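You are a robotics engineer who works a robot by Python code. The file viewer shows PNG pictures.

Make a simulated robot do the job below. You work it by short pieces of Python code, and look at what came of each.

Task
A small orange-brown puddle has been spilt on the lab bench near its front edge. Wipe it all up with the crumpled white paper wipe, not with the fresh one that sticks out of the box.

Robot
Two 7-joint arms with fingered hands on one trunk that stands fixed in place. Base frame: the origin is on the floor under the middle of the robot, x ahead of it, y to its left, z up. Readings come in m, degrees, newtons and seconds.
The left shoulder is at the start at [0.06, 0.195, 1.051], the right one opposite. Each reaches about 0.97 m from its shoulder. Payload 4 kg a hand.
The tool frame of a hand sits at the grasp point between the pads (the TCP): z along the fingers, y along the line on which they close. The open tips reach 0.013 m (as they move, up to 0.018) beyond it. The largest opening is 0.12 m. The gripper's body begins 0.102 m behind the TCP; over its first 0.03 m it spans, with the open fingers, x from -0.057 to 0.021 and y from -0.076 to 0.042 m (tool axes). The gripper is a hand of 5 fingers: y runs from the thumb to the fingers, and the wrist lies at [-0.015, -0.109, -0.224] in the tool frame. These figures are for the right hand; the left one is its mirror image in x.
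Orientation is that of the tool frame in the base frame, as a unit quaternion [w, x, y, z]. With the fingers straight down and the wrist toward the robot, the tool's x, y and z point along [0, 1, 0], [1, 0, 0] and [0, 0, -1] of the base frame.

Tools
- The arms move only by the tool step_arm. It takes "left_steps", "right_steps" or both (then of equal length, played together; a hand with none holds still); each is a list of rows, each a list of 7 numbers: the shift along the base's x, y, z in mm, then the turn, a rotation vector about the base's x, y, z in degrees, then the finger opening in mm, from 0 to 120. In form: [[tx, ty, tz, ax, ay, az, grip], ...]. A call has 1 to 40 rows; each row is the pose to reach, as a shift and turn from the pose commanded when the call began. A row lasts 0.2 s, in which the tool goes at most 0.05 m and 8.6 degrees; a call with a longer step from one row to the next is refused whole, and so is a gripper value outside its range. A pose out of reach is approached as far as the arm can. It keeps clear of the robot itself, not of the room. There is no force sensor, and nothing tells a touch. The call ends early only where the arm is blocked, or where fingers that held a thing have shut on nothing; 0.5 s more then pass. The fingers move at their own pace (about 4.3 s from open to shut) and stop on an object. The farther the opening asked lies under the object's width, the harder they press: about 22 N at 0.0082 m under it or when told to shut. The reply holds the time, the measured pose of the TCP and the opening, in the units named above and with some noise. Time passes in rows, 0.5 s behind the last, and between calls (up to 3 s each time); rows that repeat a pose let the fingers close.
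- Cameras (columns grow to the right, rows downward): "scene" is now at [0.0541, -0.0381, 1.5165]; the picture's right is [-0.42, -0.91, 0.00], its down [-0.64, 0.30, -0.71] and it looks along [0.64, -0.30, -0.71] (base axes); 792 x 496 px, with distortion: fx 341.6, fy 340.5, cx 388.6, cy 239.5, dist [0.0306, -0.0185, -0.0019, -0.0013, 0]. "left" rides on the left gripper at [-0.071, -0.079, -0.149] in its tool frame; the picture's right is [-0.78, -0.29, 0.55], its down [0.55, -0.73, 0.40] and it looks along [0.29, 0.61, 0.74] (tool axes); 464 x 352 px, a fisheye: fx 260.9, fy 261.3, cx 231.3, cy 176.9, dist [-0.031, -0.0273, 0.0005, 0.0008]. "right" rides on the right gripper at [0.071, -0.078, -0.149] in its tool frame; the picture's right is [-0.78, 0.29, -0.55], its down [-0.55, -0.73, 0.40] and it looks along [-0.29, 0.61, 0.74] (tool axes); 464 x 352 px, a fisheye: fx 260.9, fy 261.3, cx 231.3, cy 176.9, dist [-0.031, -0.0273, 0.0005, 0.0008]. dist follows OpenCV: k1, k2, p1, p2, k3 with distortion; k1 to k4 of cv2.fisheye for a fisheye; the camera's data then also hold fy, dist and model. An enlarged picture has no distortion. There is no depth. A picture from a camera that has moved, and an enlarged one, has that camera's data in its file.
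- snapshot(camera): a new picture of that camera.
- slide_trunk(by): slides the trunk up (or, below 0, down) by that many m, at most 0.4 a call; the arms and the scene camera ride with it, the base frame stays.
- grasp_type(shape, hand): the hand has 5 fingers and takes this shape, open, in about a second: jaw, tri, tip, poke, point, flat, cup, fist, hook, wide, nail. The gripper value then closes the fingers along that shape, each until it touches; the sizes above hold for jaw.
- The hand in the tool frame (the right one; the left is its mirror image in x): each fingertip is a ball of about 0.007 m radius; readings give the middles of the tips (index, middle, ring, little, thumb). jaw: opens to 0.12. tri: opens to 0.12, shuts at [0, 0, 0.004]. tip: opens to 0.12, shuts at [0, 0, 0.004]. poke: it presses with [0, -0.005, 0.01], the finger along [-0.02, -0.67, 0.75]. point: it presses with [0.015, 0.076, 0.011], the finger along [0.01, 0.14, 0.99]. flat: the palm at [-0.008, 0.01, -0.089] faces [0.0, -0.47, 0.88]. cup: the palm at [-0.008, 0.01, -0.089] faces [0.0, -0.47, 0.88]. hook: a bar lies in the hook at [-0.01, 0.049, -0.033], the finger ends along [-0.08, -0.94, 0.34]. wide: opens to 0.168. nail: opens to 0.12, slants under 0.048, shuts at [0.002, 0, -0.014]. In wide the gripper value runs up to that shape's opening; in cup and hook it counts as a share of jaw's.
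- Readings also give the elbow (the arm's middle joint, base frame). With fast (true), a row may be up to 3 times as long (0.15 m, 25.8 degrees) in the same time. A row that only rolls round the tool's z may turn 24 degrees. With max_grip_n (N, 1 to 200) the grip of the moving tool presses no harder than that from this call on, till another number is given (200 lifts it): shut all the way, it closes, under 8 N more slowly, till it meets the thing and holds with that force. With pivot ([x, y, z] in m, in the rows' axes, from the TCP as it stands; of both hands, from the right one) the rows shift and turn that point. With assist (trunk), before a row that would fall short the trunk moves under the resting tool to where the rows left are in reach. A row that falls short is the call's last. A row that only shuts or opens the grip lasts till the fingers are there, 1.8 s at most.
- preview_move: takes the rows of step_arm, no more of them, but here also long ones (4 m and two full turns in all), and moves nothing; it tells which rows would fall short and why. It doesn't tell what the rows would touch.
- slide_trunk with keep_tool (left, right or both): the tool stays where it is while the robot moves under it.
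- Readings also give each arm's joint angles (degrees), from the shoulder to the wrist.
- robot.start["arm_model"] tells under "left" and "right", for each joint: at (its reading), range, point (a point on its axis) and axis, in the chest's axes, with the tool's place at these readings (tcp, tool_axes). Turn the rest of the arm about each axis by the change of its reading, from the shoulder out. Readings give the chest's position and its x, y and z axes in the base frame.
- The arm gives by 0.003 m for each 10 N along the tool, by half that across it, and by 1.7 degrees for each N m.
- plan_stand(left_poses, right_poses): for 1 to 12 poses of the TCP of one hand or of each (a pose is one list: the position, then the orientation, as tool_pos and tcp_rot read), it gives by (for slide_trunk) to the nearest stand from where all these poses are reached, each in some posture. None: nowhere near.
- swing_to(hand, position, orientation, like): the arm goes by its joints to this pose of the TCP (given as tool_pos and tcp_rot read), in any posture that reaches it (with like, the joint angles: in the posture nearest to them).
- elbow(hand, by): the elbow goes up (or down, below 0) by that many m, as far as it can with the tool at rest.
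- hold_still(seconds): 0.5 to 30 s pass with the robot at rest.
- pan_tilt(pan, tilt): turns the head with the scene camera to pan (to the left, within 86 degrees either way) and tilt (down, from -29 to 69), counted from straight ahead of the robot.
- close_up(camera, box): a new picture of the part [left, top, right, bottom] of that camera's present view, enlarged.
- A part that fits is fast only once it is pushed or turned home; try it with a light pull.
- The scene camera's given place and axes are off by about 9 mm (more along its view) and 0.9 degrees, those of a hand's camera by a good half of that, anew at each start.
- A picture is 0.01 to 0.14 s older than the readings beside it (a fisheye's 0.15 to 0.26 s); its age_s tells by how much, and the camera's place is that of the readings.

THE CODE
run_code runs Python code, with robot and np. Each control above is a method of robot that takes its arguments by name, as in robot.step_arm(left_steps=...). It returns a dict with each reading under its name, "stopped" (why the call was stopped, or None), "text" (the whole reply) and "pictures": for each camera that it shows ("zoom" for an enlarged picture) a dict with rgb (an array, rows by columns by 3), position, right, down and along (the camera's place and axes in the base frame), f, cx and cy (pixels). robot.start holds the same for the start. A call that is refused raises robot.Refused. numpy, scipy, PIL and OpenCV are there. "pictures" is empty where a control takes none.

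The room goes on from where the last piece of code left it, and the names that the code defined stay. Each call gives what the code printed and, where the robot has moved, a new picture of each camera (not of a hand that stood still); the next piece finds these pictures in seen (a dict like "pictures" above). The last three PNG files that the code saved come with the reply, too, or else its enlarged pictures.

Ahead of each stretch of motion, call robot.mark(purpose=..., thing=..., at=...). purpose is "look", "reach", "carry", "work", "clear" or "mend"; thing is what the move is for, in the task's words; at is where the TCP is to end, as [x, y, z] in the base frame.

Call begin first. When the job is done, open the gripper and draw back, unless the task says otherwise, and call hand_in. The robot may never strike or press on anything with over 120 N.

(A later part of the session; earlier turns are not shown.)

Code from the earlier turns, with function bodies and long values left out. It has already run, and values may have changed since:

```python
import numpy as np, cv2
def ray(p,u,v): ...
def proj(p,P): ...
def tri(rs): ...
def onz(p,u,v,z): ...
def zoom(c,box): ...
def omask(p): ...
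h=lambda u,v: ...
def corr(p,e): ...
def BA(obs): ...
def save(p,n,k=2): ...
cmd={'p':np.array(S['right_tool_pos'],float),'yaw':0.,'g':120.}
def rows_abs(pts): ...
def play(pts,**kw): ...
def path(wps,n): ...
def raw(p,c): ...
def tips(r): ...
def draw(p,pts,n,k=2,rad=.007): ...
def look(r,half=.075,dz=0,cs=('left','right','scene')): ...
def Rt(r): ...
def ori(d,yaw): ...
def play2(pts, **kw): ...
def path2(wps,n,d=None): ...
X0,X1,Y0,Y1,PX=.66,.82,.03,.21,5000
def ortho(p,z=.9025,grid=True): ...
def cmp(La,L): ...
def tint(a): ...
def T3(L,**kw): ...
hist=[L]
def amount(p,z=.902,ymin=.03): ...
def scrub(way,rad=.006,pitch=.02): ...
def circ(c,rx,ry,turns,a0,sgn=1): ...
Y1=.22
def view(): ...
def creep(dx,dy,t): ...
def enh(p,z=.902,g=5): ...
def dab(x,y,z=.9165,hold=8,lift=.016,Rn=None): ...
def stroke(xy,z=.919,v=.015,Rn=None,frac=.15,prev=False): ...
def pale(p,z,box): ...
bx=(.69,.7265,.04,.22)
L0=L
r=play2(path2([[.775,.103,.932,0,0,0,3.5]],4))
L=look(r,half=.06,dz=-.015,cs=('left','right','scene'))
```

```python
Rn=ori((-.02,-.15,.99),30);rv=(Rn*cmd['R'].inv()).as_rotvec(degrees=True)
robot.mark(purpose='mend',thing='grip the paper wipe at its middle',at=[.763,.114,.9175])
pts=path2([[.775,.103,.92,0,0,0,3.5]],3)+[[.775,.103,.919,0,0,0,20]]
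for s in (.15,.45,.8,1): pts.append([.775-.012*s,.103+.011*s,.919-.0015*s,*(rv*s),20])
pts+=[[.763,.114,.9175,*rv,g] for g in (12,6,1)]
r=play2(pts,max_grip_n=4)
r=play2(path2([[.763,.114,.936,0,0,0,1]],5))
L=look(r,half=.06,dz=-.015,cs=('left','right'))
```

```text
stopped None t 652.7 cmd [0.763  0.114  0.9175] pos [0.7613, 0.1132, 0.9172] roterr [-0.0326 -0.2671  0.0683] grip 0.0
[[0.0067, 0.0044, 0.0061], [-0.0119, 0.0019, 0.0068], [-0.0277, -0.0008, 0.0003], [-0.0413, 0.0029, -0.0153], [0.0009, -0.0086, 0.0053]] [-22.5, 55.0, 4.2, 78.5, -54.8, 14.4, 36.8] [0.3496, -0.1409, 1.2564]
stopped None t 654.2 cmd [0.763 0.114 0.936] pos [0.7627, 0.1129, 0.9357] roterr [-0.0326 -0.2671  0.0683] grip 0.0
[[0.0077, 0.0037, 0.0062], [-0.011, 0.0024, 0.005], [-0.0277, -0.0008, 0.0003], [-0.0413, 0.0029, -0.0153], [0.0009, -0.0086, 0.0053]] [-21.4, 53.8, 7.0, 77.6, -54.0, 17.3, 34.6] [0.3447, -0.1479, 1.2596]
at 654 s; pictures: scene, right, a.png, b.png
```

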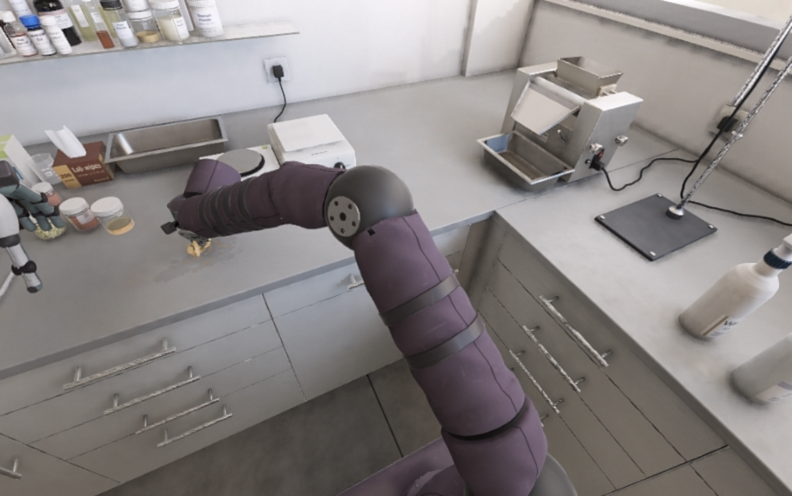

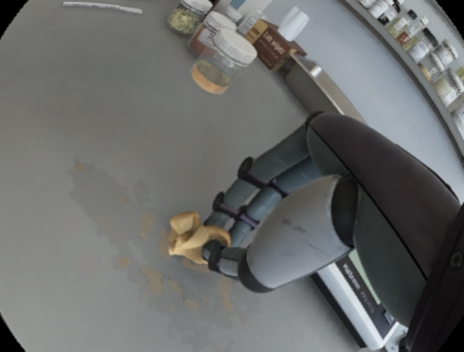

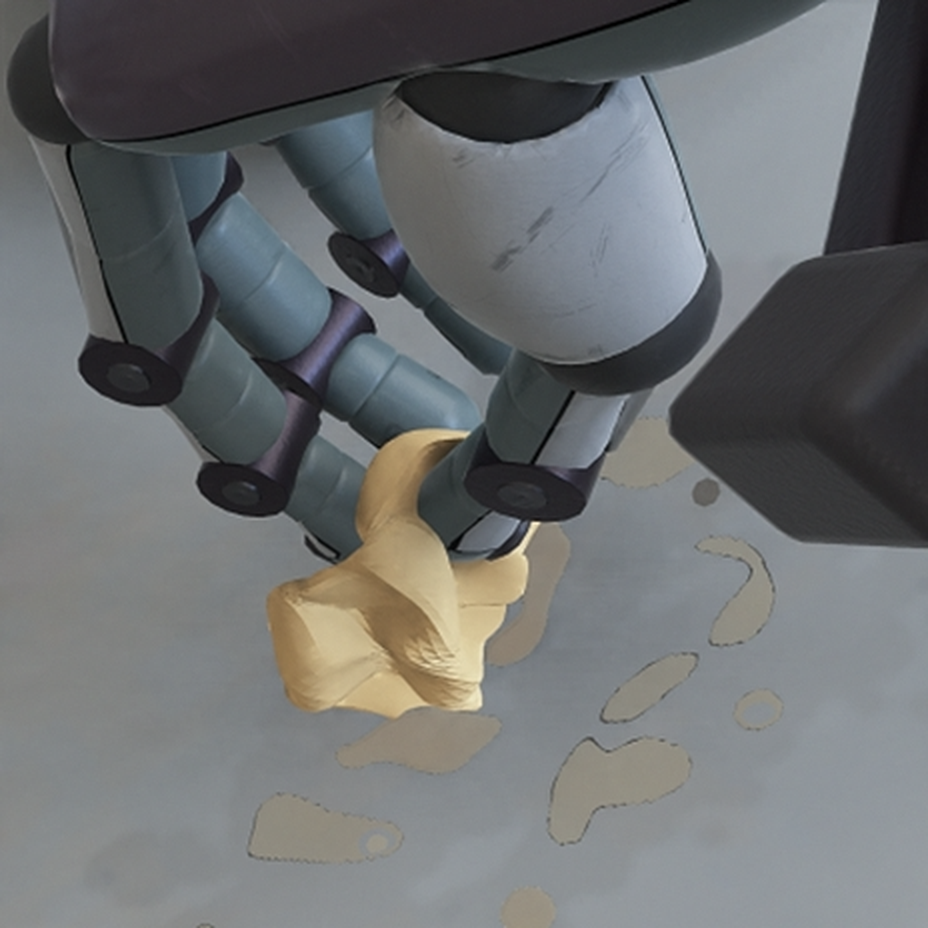

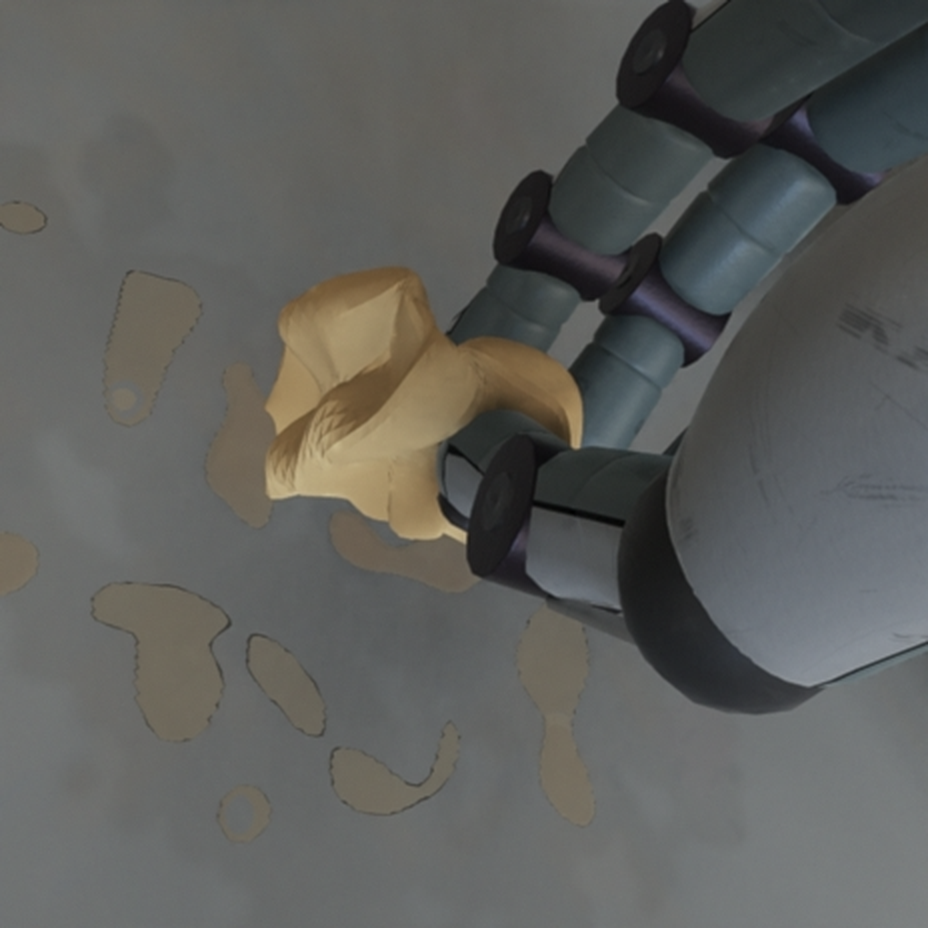

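```python
def dab(x,y,z=.918,hold=8,lift=.016,Rn=None):
    p0=cmd['p'].copy();p1=np.array([x,y,z]);dist=np.linalg.norm((p1-p0)[:2]);n=int(np.clip(8+dist/.022,8,20))
    rv=np.zeros(3) if Rn is None else (Rn*cmd['R'].inv()).as_rotvec(degrees=True)
    pts=[]
    for i in range(1,n+1):
        s=i/n;k=np.clip((s-.14)/.68,0,1);k=k*k*(3-2*k)
        p=p0+(p1-p0)*k;p[2]+=lift*min(1,np.sin(np.pi*s)*1.3)
        pts.append([*p,*(rv*k),cmd['g']])
    robot.mark(purpose='work',thing='blot the rest of the puddle with the crumpled paper wipe',at=[x,y,z])
    r=play2(pts)
    if hold: r=robot.hold_still(seconds=hold)
    return r
r=dab(.716,.205,hold=0,lift=.008,Rn=ori((.02,-.15,.99),30))
r=stroke([(.733,.172),(.741,.145),(.745,.12),(.728,.122),(.714,.128),(.719,.105),(.732,.083),(.748,.092),(.76,.095),(.762,.07),(.757,.05),(.755,.025,.921),(.754,0,.935)],z=.918,v=.006)
L=view();hist.append(L);print(amount(L['left'],ymin=.05))
save(np.hstack([enh(hist[-2]['left']),enh(L['left'])]),'b',1)
```

```text
stopped None t 656.9 cmd [0.716 0.205 0.918] pos [0.7169, 0.2039, 0.9186] roterr [-0.1497  0.2343  0.2358] grip 0.0
[[0.0077, 0.0037, 0.0062], [-0.011, 0.0024, 0.005], [-0.0277, -0.0008, 0.0003], [-0.0413, 0.0029, -0.0153], [0.0009, -0.0086, 0.0053]] [-37.6, 58.1, -5.9, 79.2, -58.7, 14.5, 52.3] [0.3139, -0.0683, 1.2605]
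stopped None t 664.6 cmd [0.7353 0.1657 0.918 ] pos [0.7347, 0.1665, 0.919] roterr [-0.1497  0.2343  0.2358] grip 0.0
[[0.0077, 0.0037, 0.0062], [-0.011, 0.0024, 0.005], [-0.0277, -0.0008, 0.0003], [-0.0413, 0.0029, -0.0153], [0.0009, -0.0086, 0.0053]] [-32.7, 56.4, -3.6, 79.9, -58.1, 13.9, 47.4] [0.3264, -0.0936, 1.2606]
stopped None t 672.4 cmd [0.7447 0.1223 0.918 ] pos [0.7439, 0.1217, 0.9183] roterr [-0.1497  0.2343  0.2358] grip 0.0
[[0.0077, 0.0037, 0.0062], [-0.011, 0.0024, 0.005], [-0.0277, -0.0008, 0.0003], [-0.0413, 0.0029, -0.0153], [0.0009, -0.0086, 0.0053]] [-28.4, 53.4, -2.6, 82.9, -57.7, 12.2, 43.4] [0.3312, -0.121, 1.2696]
stopped None t 680.1 cmd [0.7156 0.1195 0.918 ] pos [0.715, 0.119, 0.9187] roterr [-0.1497  0.2343  0.2358] grip 0.0
[[0.0077, 0.0037, 0.0062], [-0.011, 0.0024, 0.005], [-0.0277, -0.0008, 0.0003], [-0.0413, 0.0029, -0.0153], [0.0009, -0.0086, 0.0053]] [-36.1, 50.4, -12.5, 90.8, -56.7, 5.9, 48.4] [0.3036, -0.104, 1.2944]
stopped None t 687.6 cmd [0.7338 0.0834 0.918 ] pos [0.7315, 0.082, 0.9175] roterr [-0.0805  0.3349  0.0867] grip 0.0
[[0.0077, 0.0037, 0.0062], [-0.011, 0.0024, 0.005], [-0.0277, -0.0008, 0.0003], [-0.0413, 0.0029, -0.0153], [0.0009, -0.0086, 0.0053]] [-28.5, 48.7, -6.7, 90.1, -57.6, 7.4, 43.2] [0.3205, -0.1365, 1.2906]
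stopped None t 695.2 cmd [0.7617 0.081  0.918 ] pos [0.7612, 0.0799, 0.919] roterr [-0.0926  0.3332  0.2427] grip 0.0
[[0.0077, 0.0037, 0.0062], [-0.011, 0.0024, 0.005], [-0.0277, -0.0008, 0.0003], [-0.0413, 0.0029, -0.0153], [0.0009, -0.0086, 0.0053]] [-20.9, 52.1, 3.1, 82.6, -58.3, 13.4, 37.8] [0.3413, -0.1589, 1.2638]
stopped None t 702.6 cmd [0.7559 0.0385 0.9188] pos [0.7555, 0.0371, 0.9183] roterr [-0.0926  0.3332  0.2427] grip 0.0
[[0.0077, 0.0037, 0.0062], [-0.011, 0.0024, 0.005], [-0.0277, -0.0008, 0.0003], [-0.0413, 0.0029, -0.0153], [0.0009, -0.0086, 0.0053]] [-17.8, 48.1, 2.7, 87.7, -57.7, 10.7, 35.3] [0.332, -0.1806, 1.2792]
stopped None t 709.9 cmd [0.754 0.    0.935] pos [0.7525, -0.0016, 0.933] roterr [-0.0926  0.3332  0.2427] grip 0.0
[[0.0077, 0.0037, 0.0062], [-0.011, 0.0024, 0.005], [-0.0277, -0.0008, 0.0003], [-0.0413, 0.0029, -0.0153], [0.0009, -0.0086, 0.0053]] [-10.9, 44.1, 8.9, 90.0, -57.2, 12.9, 30.1] [0.3262, -0.22, 1.2827]
(np.float64(1792.16), np.float32(655.4662), array([0.3215, 0.3553, 0.3785]))
at 710 s; pictures: scene, right, a.png, c.png, b.png
```

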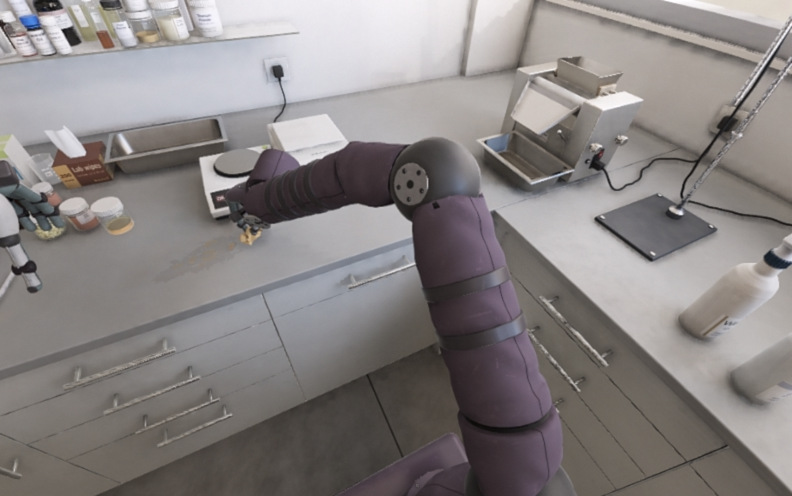

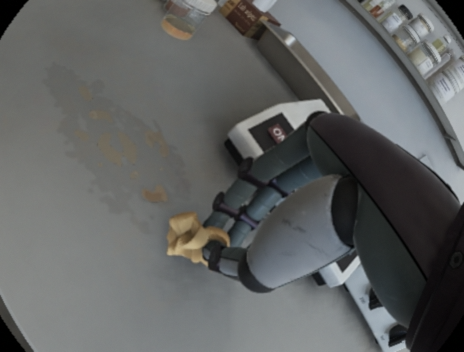

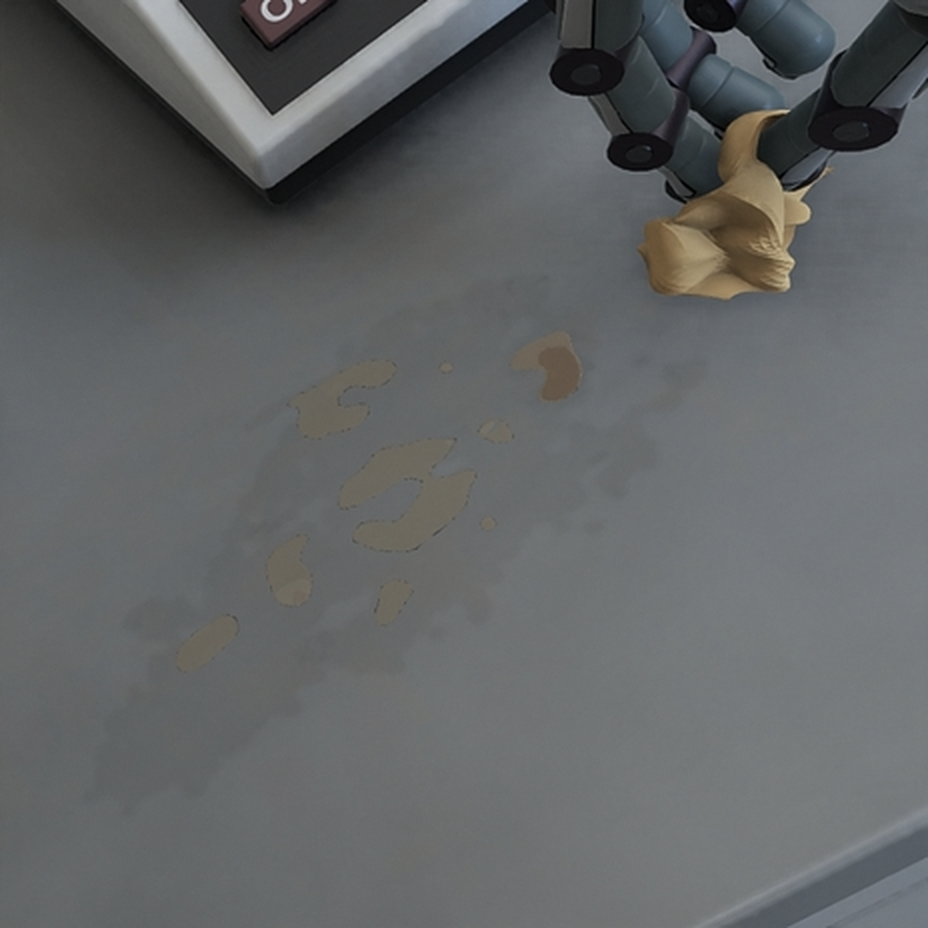

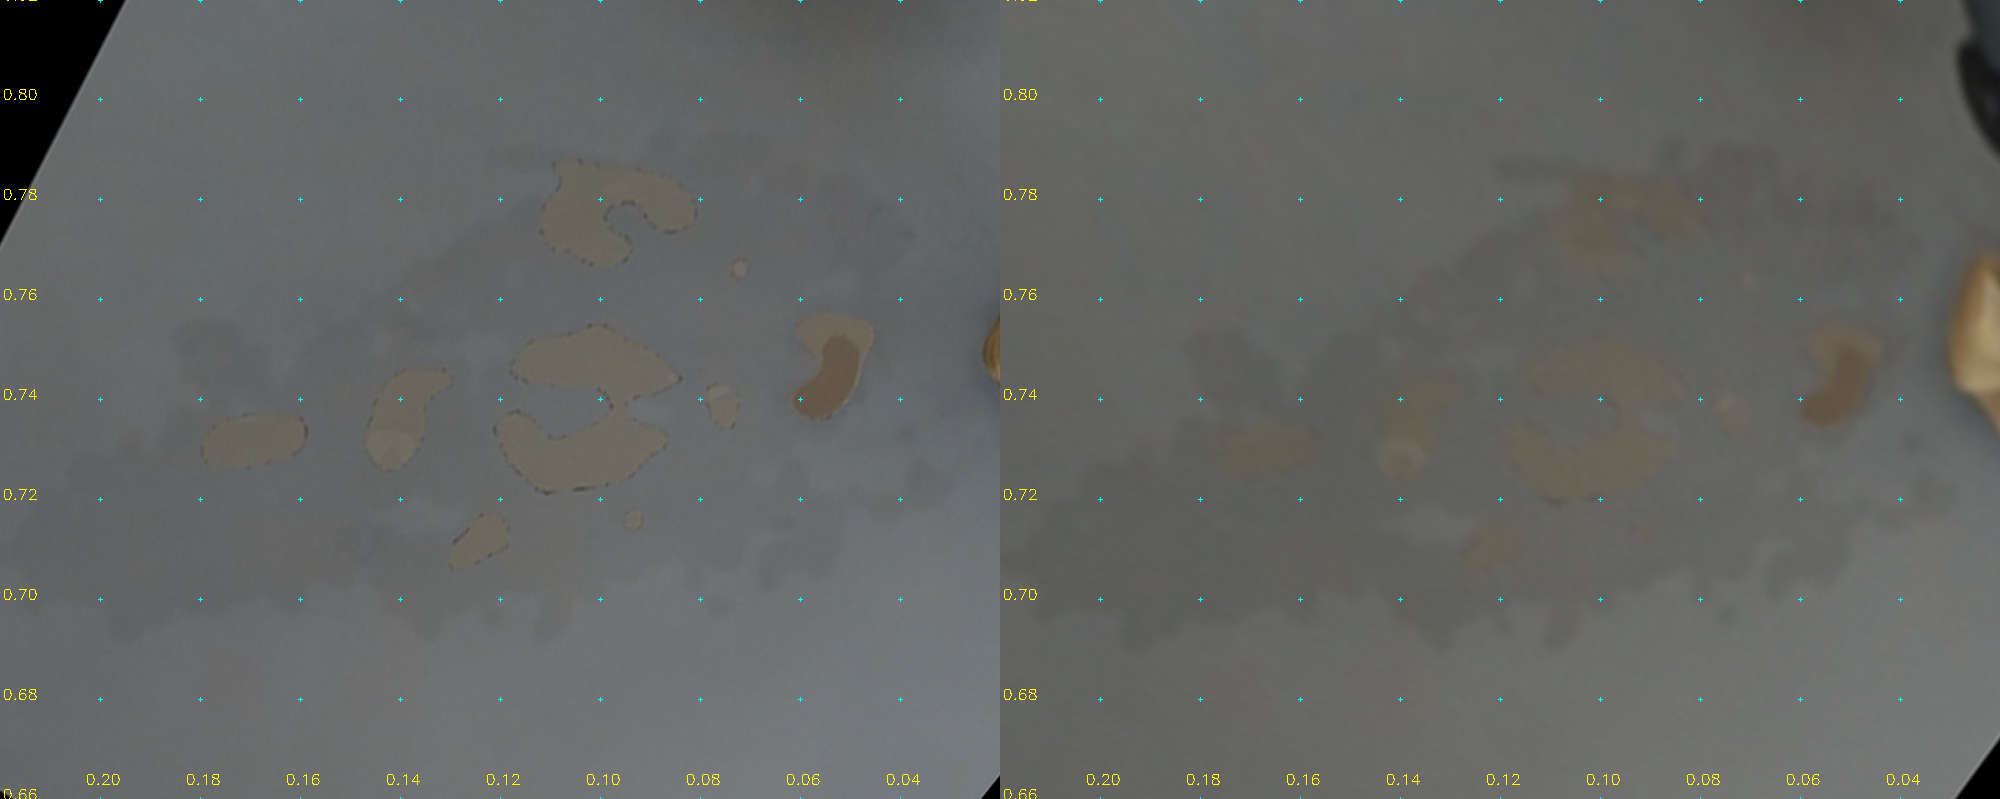

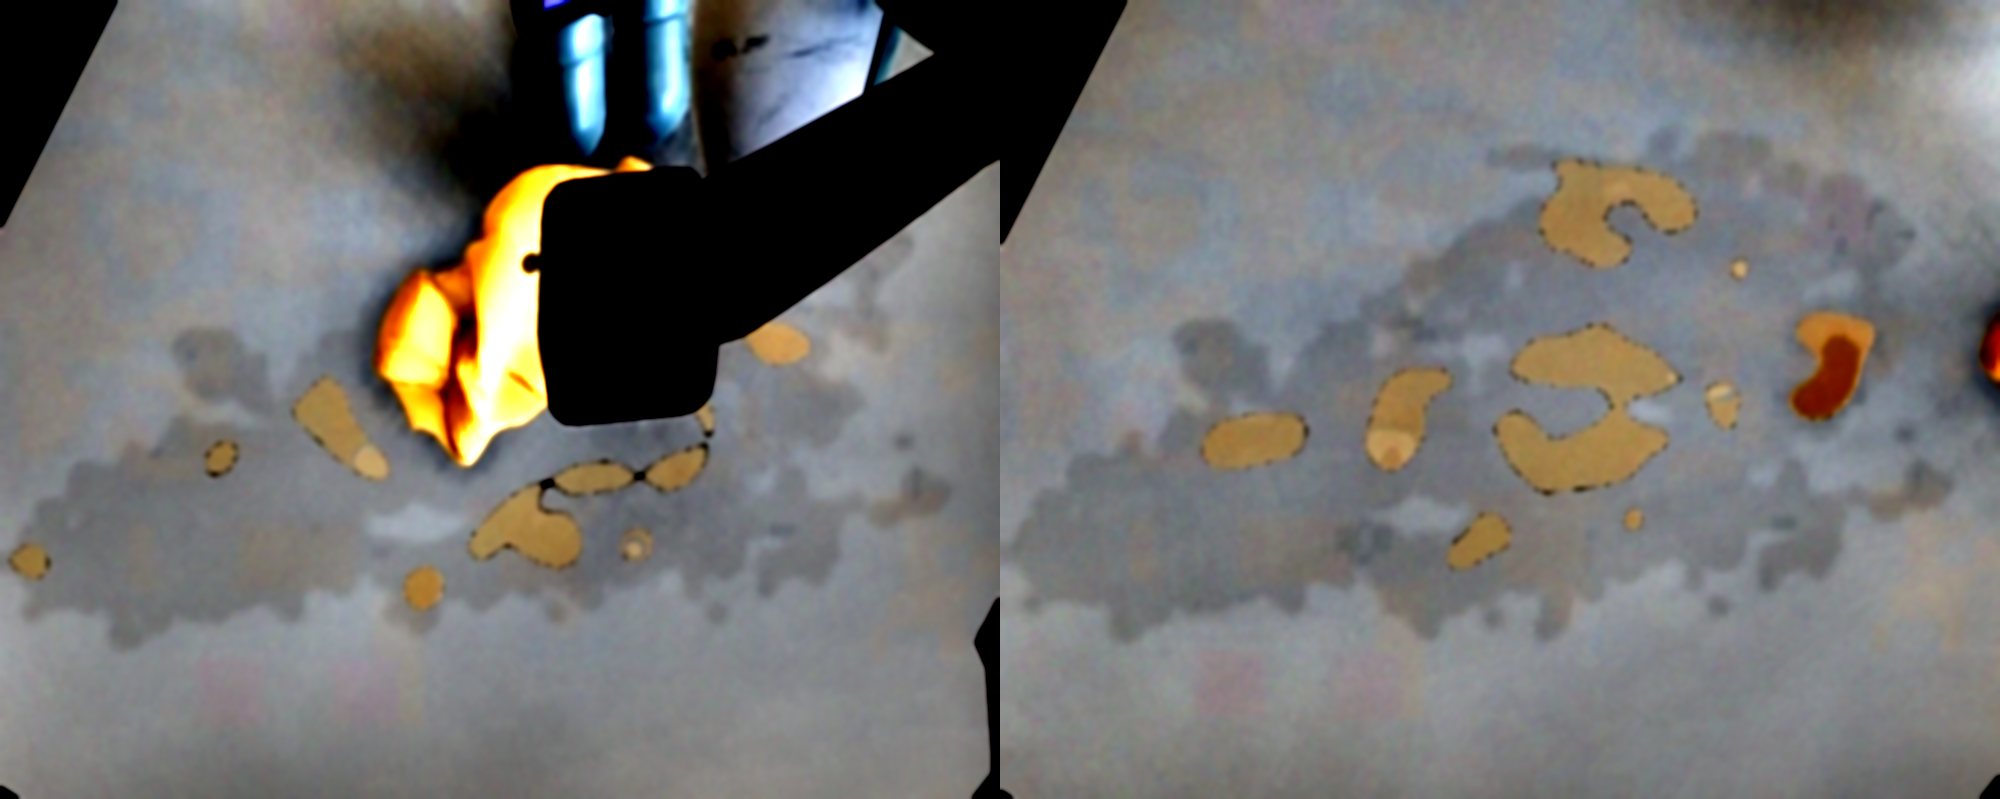

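```python
r=dab(.757,.040,z=.918,hold=20,lift=.004)
r=dab(.754,.005,z=.935,hold=0,lift=.01)
L=view();hist.append(L);print(amount(L['left'],ymin=.04))
save(np.hstack([enh(hist[-2]['left']),enh(L['left'])]),'b',1)
```

```text
stopped None t 712.0 cmd [0.757 0.04  0.918] pos [0.7566, 0.04, 0.9196] roterr [-0.0926  0.3332  0.2427] grip 0.0
[[0.0077, 0.0037, 0.0062], [-0.011, 0.0024, 0.005], [-0.0277, -0.0008, 0.0003], [-0.0413, 0.0029, -0.0153], [0.0009, -0.0086, 0.0053]] [-17.4, 48.2, 3.5, 87.3, -58.0, 11.3, 35.2] [0.3344, -0.1854, 1.2763]
stopped None t 734.3 cmd [0.754 0.005 0.935] pos [0.7528, 0.0042, 0.9361] roterr [-0.0926  0.3332  0.2427] grip 0.0
[[0.0077, 0.0037, 0.0062], [-0.011, 0.0024, 0.005], [-0.0277, -0.0008, 0.0003], [-0.0413, 0.0029, -0.0153], [0.0009, -0.0086, 0.0053]] [-11.8, 44.4, 8.4, 89.4, -56.1, 13.2, 29.5] [0.3253, -0.2127, 1.2831]
(np.float64(2255.28), np.float32(822.26984), array([0.3259, 0.3543, 0.3735]))
at 734 s; pictures: scene, right, a.png, c.png, b.png
```

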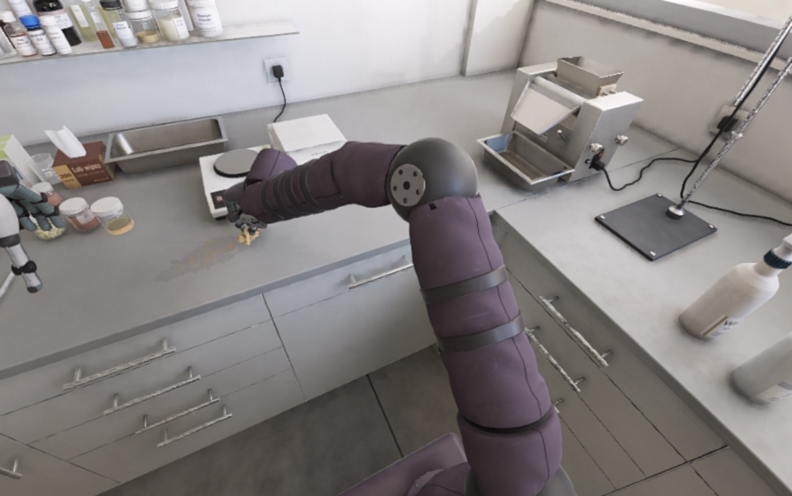

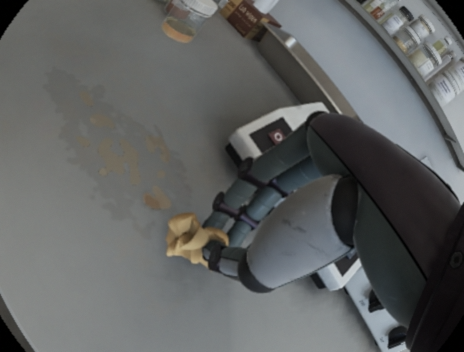

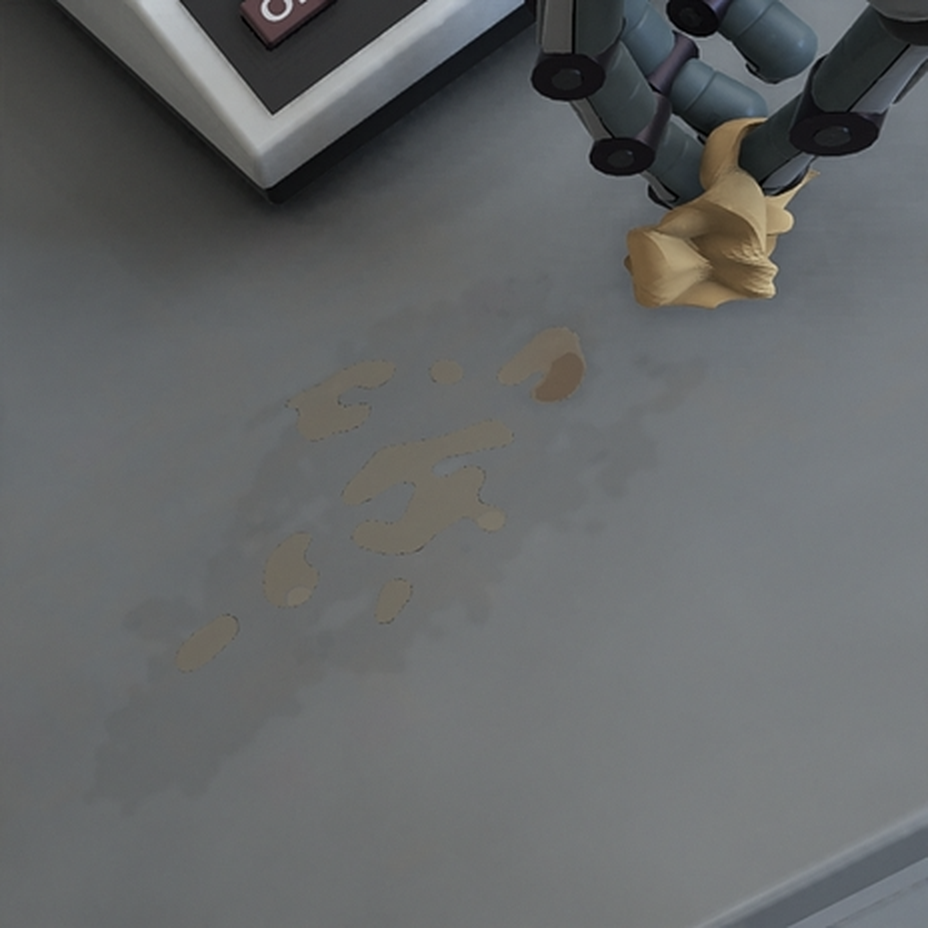

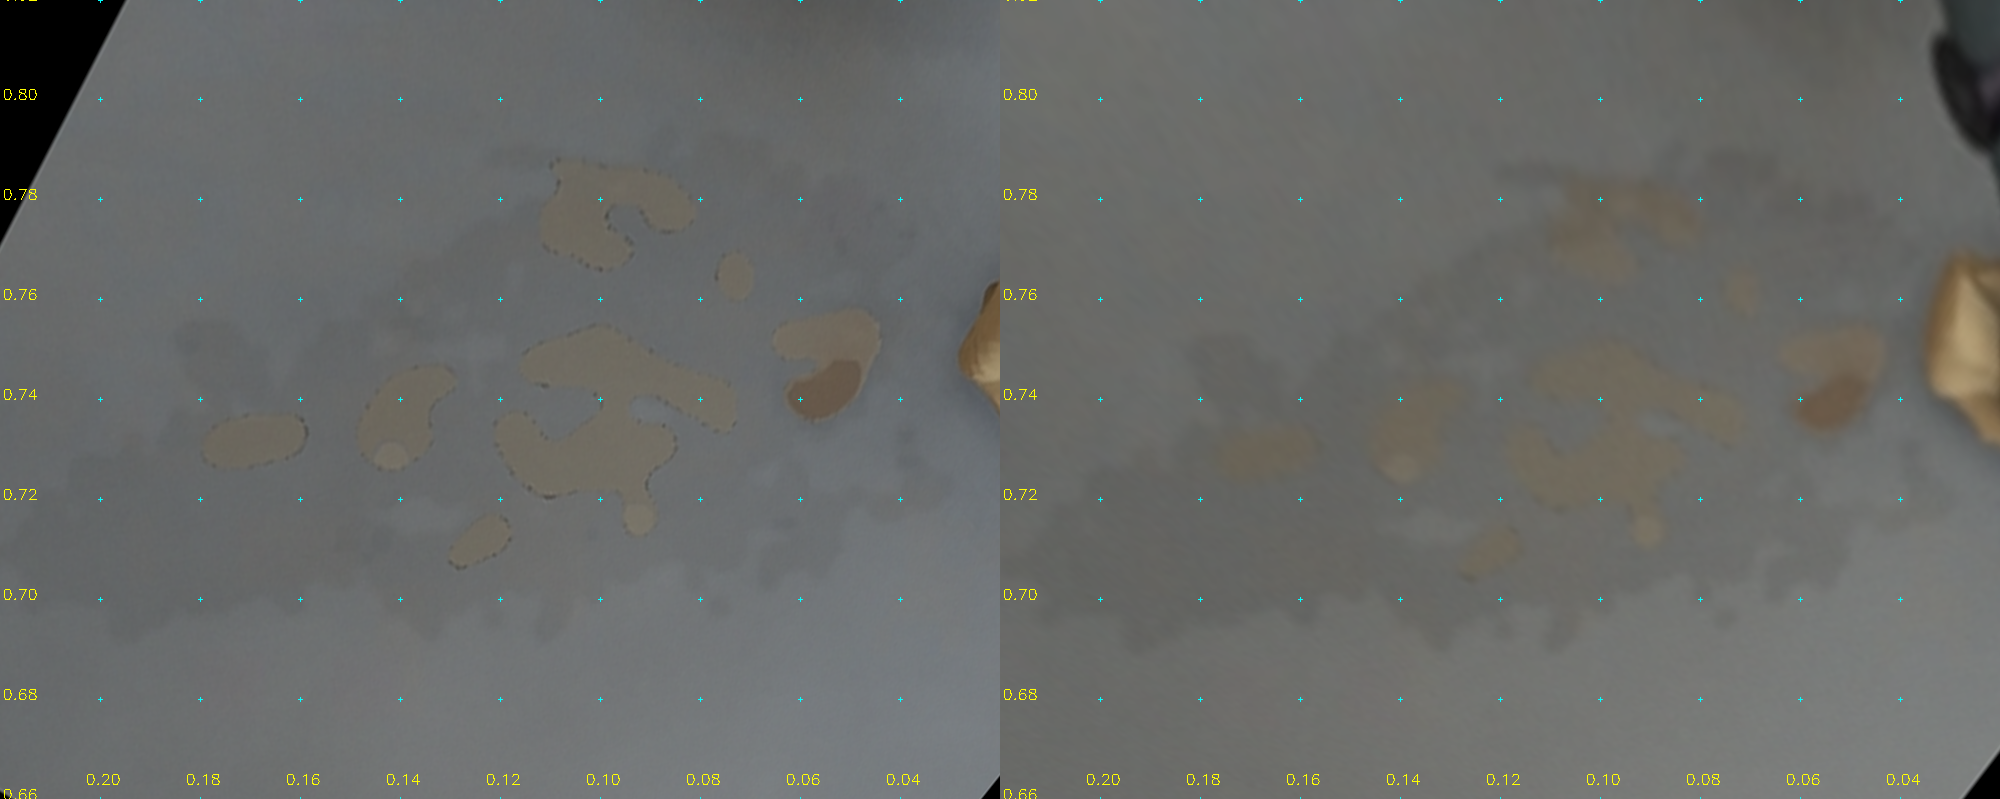

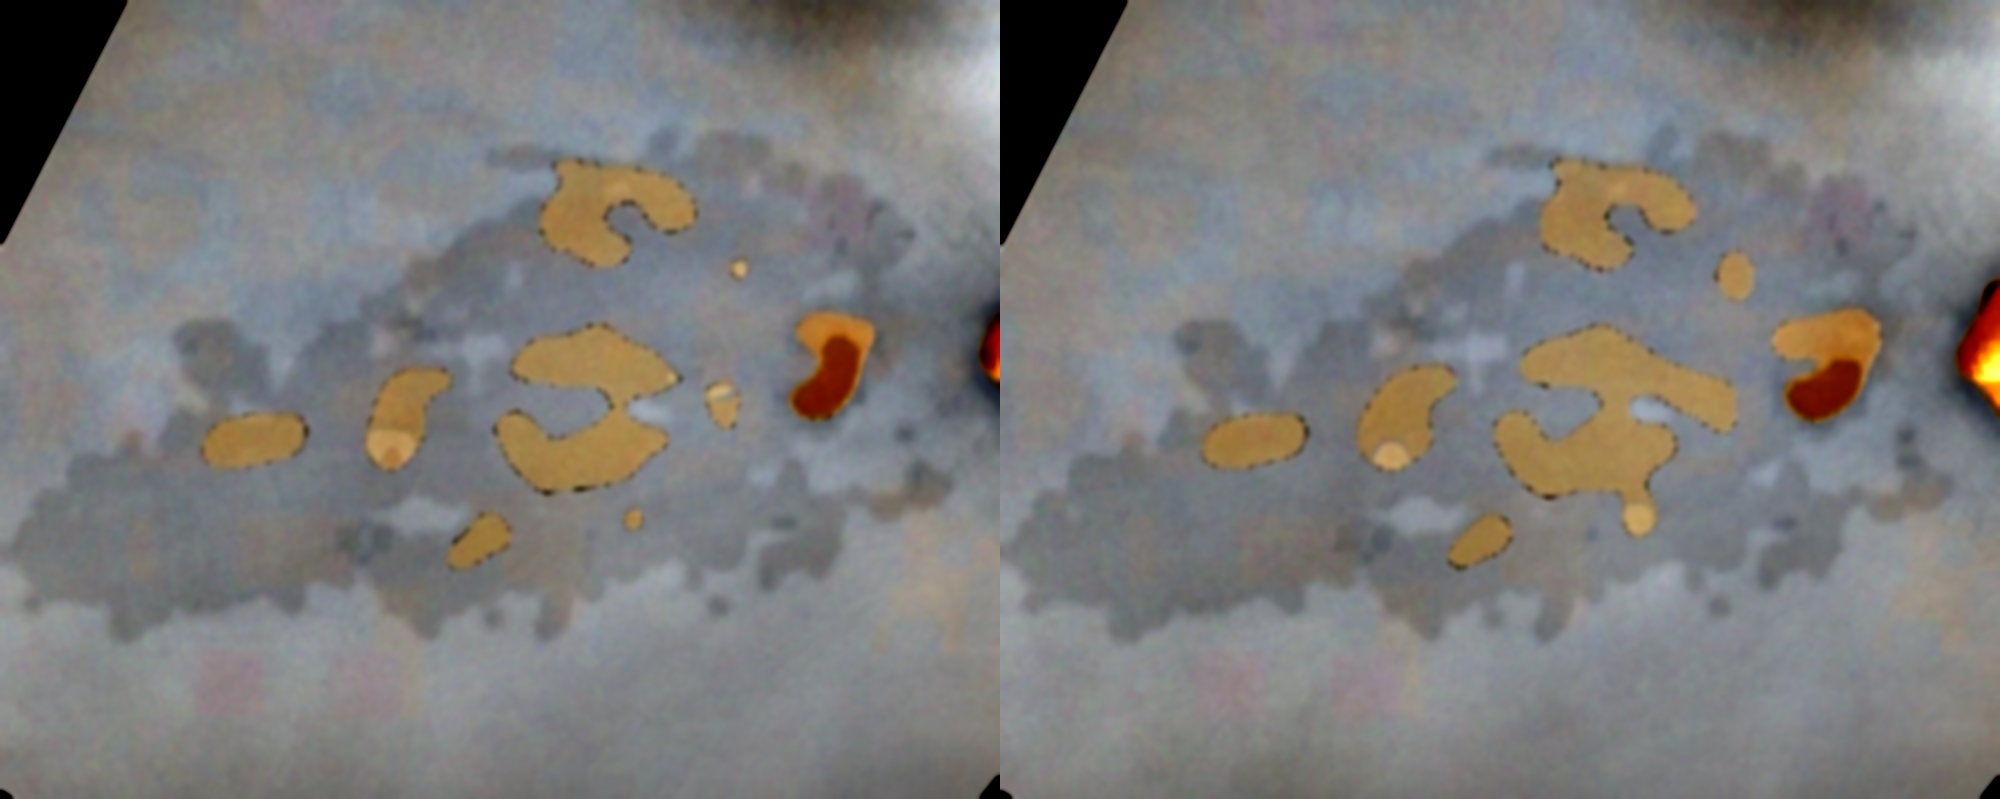

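```python
import time
Lw=look(r,half=.04,dz=-.012)
for c,n in zip(('left','right','scene'),'abc'): draw(Lw[c],tips(r),n)
```

```text
at 734 s; pictures: a.png, b.png, c.png
```

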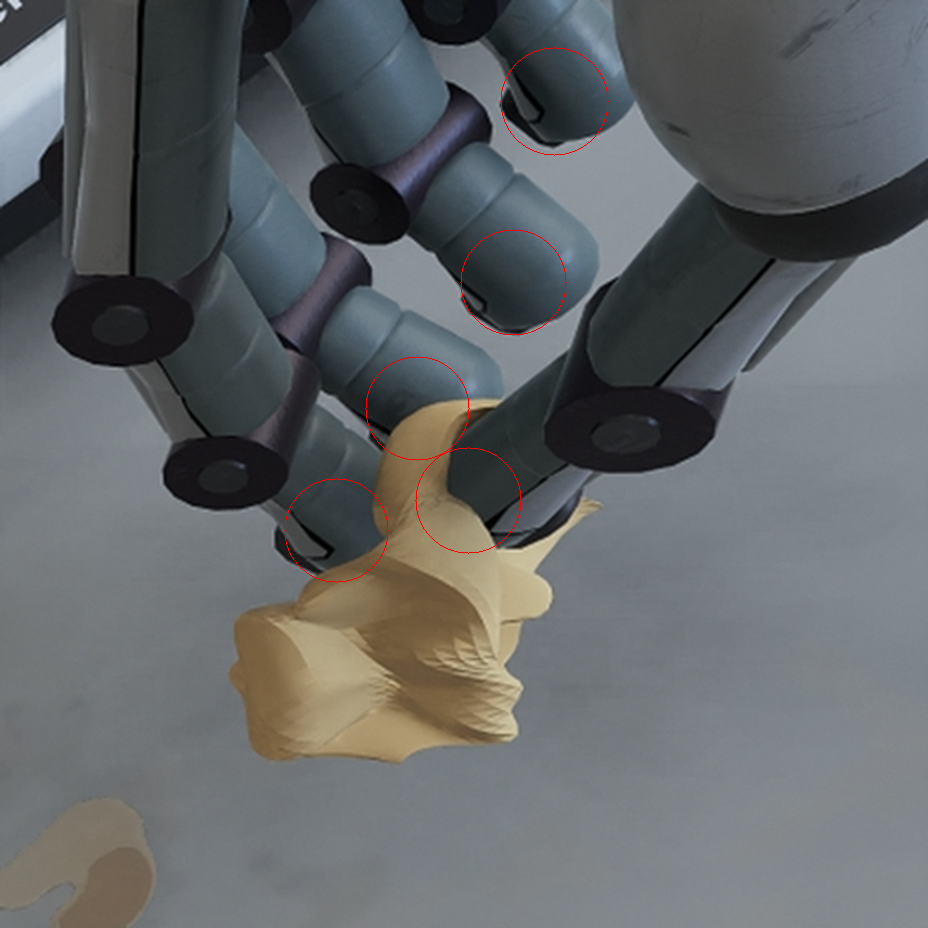

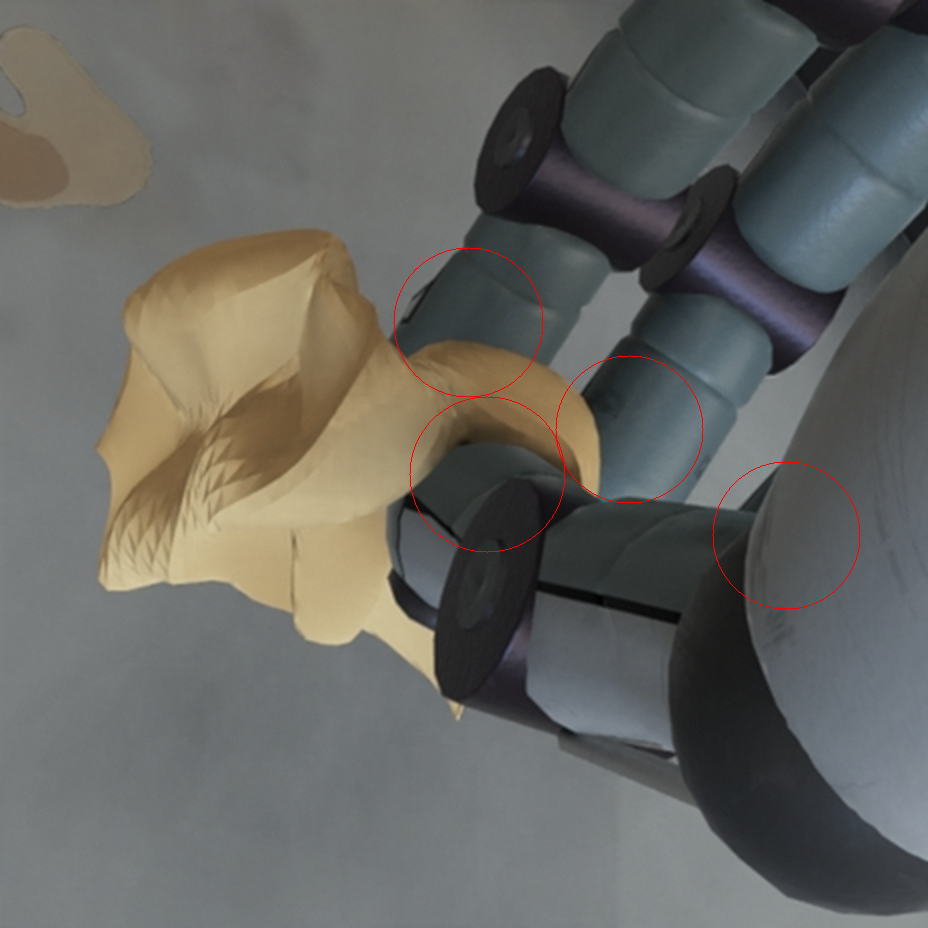

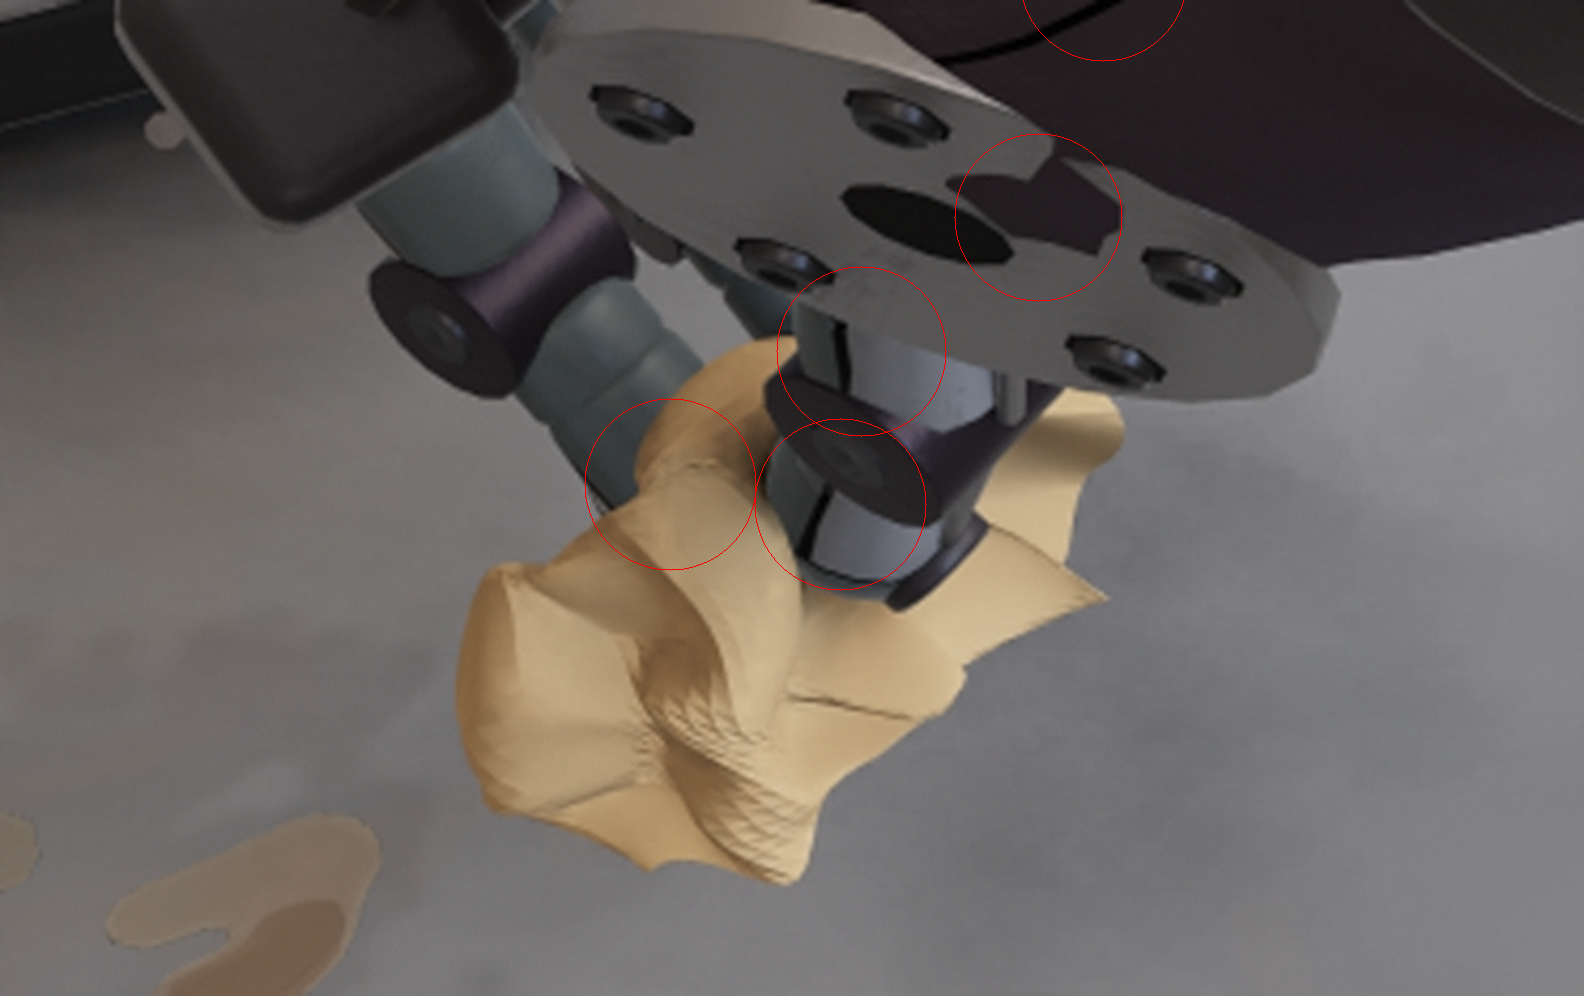

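```python
for n,o in dict(a=[(514,740),(104,588),(792,884)],b=[(400,762),(96,448),(650,870)],c=[(602,505),(458,720),(1108,598)],d=[(275,760),(126,310),(495,810)],e=[(548,608),(325,645),(945,705)],nail=[(500,547),(392,578),(892,606)]).items():
    Pt,e=tri([ray(Lw[c],*h(*uv)) for c,uv in zip(('left','right','scene'),o)]);print(n,Pt-r['right_tool_pos'],np.array(e))
```

```text
a [-0.0329  0.0087 -0.0224] [0.0012 0.0019 0.0007]
b [-0.0263  0.0188 -0.0227] [0.0012 0.0019 0.0008]
c [-0.01   -0.0202 -0.0226] [0.0013 0.002  0.0008]
d [-0.0166  0.0284 -0.0211] [0.0014 0.0027 0.0013]
e [-0.019  -0.0063 -0.0213] [0.0011 0.0019 0.001 ]
nail [-0.0127 -0.005  -0.0146] [0.0018 0.0027 0.0009]
at 734 s; pictures: none, as the robot has not moved
```

```python
r=dab(.758,.044,z=.920,hold=0,lift=.004)
r=play2([[.758,.044,.920,0,0,0,13]])
L=view();hist.append(L);bx=(.69,.80,.085,.22);print(r['t'],pale(L['left'],.902,bx));L0=L
for i in range(4):
    r=robot.hold_still(seconds=30);L=view();print(r['t'],pale(L['left'],.902,bx))
hist.append(L)
save(np.hstack([enh(L0['left']),enh(L['left'])]),'b',1)
```

```text
stopped None t 736.3 cmd [0.758 0.044 0.92 ] pos [0.7559, 0.042, 0.9211] roterr [-0.0926  0.3332  0.2427] grip 0.0
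[[0.0077, 0.0037, 0.0062], [-0.011, 0.0024, 0.005], [-0.0277, -0.0008, 0.0003], [-0.0413, 0.0029, -0.0153], [0.0009, -0.0086, 0.0053]] [-17.8, 48.6, 3.5, 86.7, -58.0, 11.6, 35.5] [0.3318, -0.1833, 1.275]
stopped None t 737.3 cmd [0.758 0.044 0.92 ] pos [0.7558, 0.042, 0.9211] roterr [-0.0926  0.3332  0.2427] grip 0.0127
[[0.0068, 0.014, 0.0047], [-0.0108, 0.0127, 0.0046], [-0.0286, 0.0142, -0.0006], [-0.0417, 0.0173, -0.0143], [0.0, -0.0148, 0.0037]] [-17.8, 48.5, 3.4, 86.8, -57.9, 11.5, 35.4] [0.3318, -0.1833, 1.275]
737.3 1771.64
767.3 1873.2
797.3 1912.36
827.3 1985.4
857.3 2020.88
at 857 s; pictures: scene, right, a.png, c.png, b.png
```

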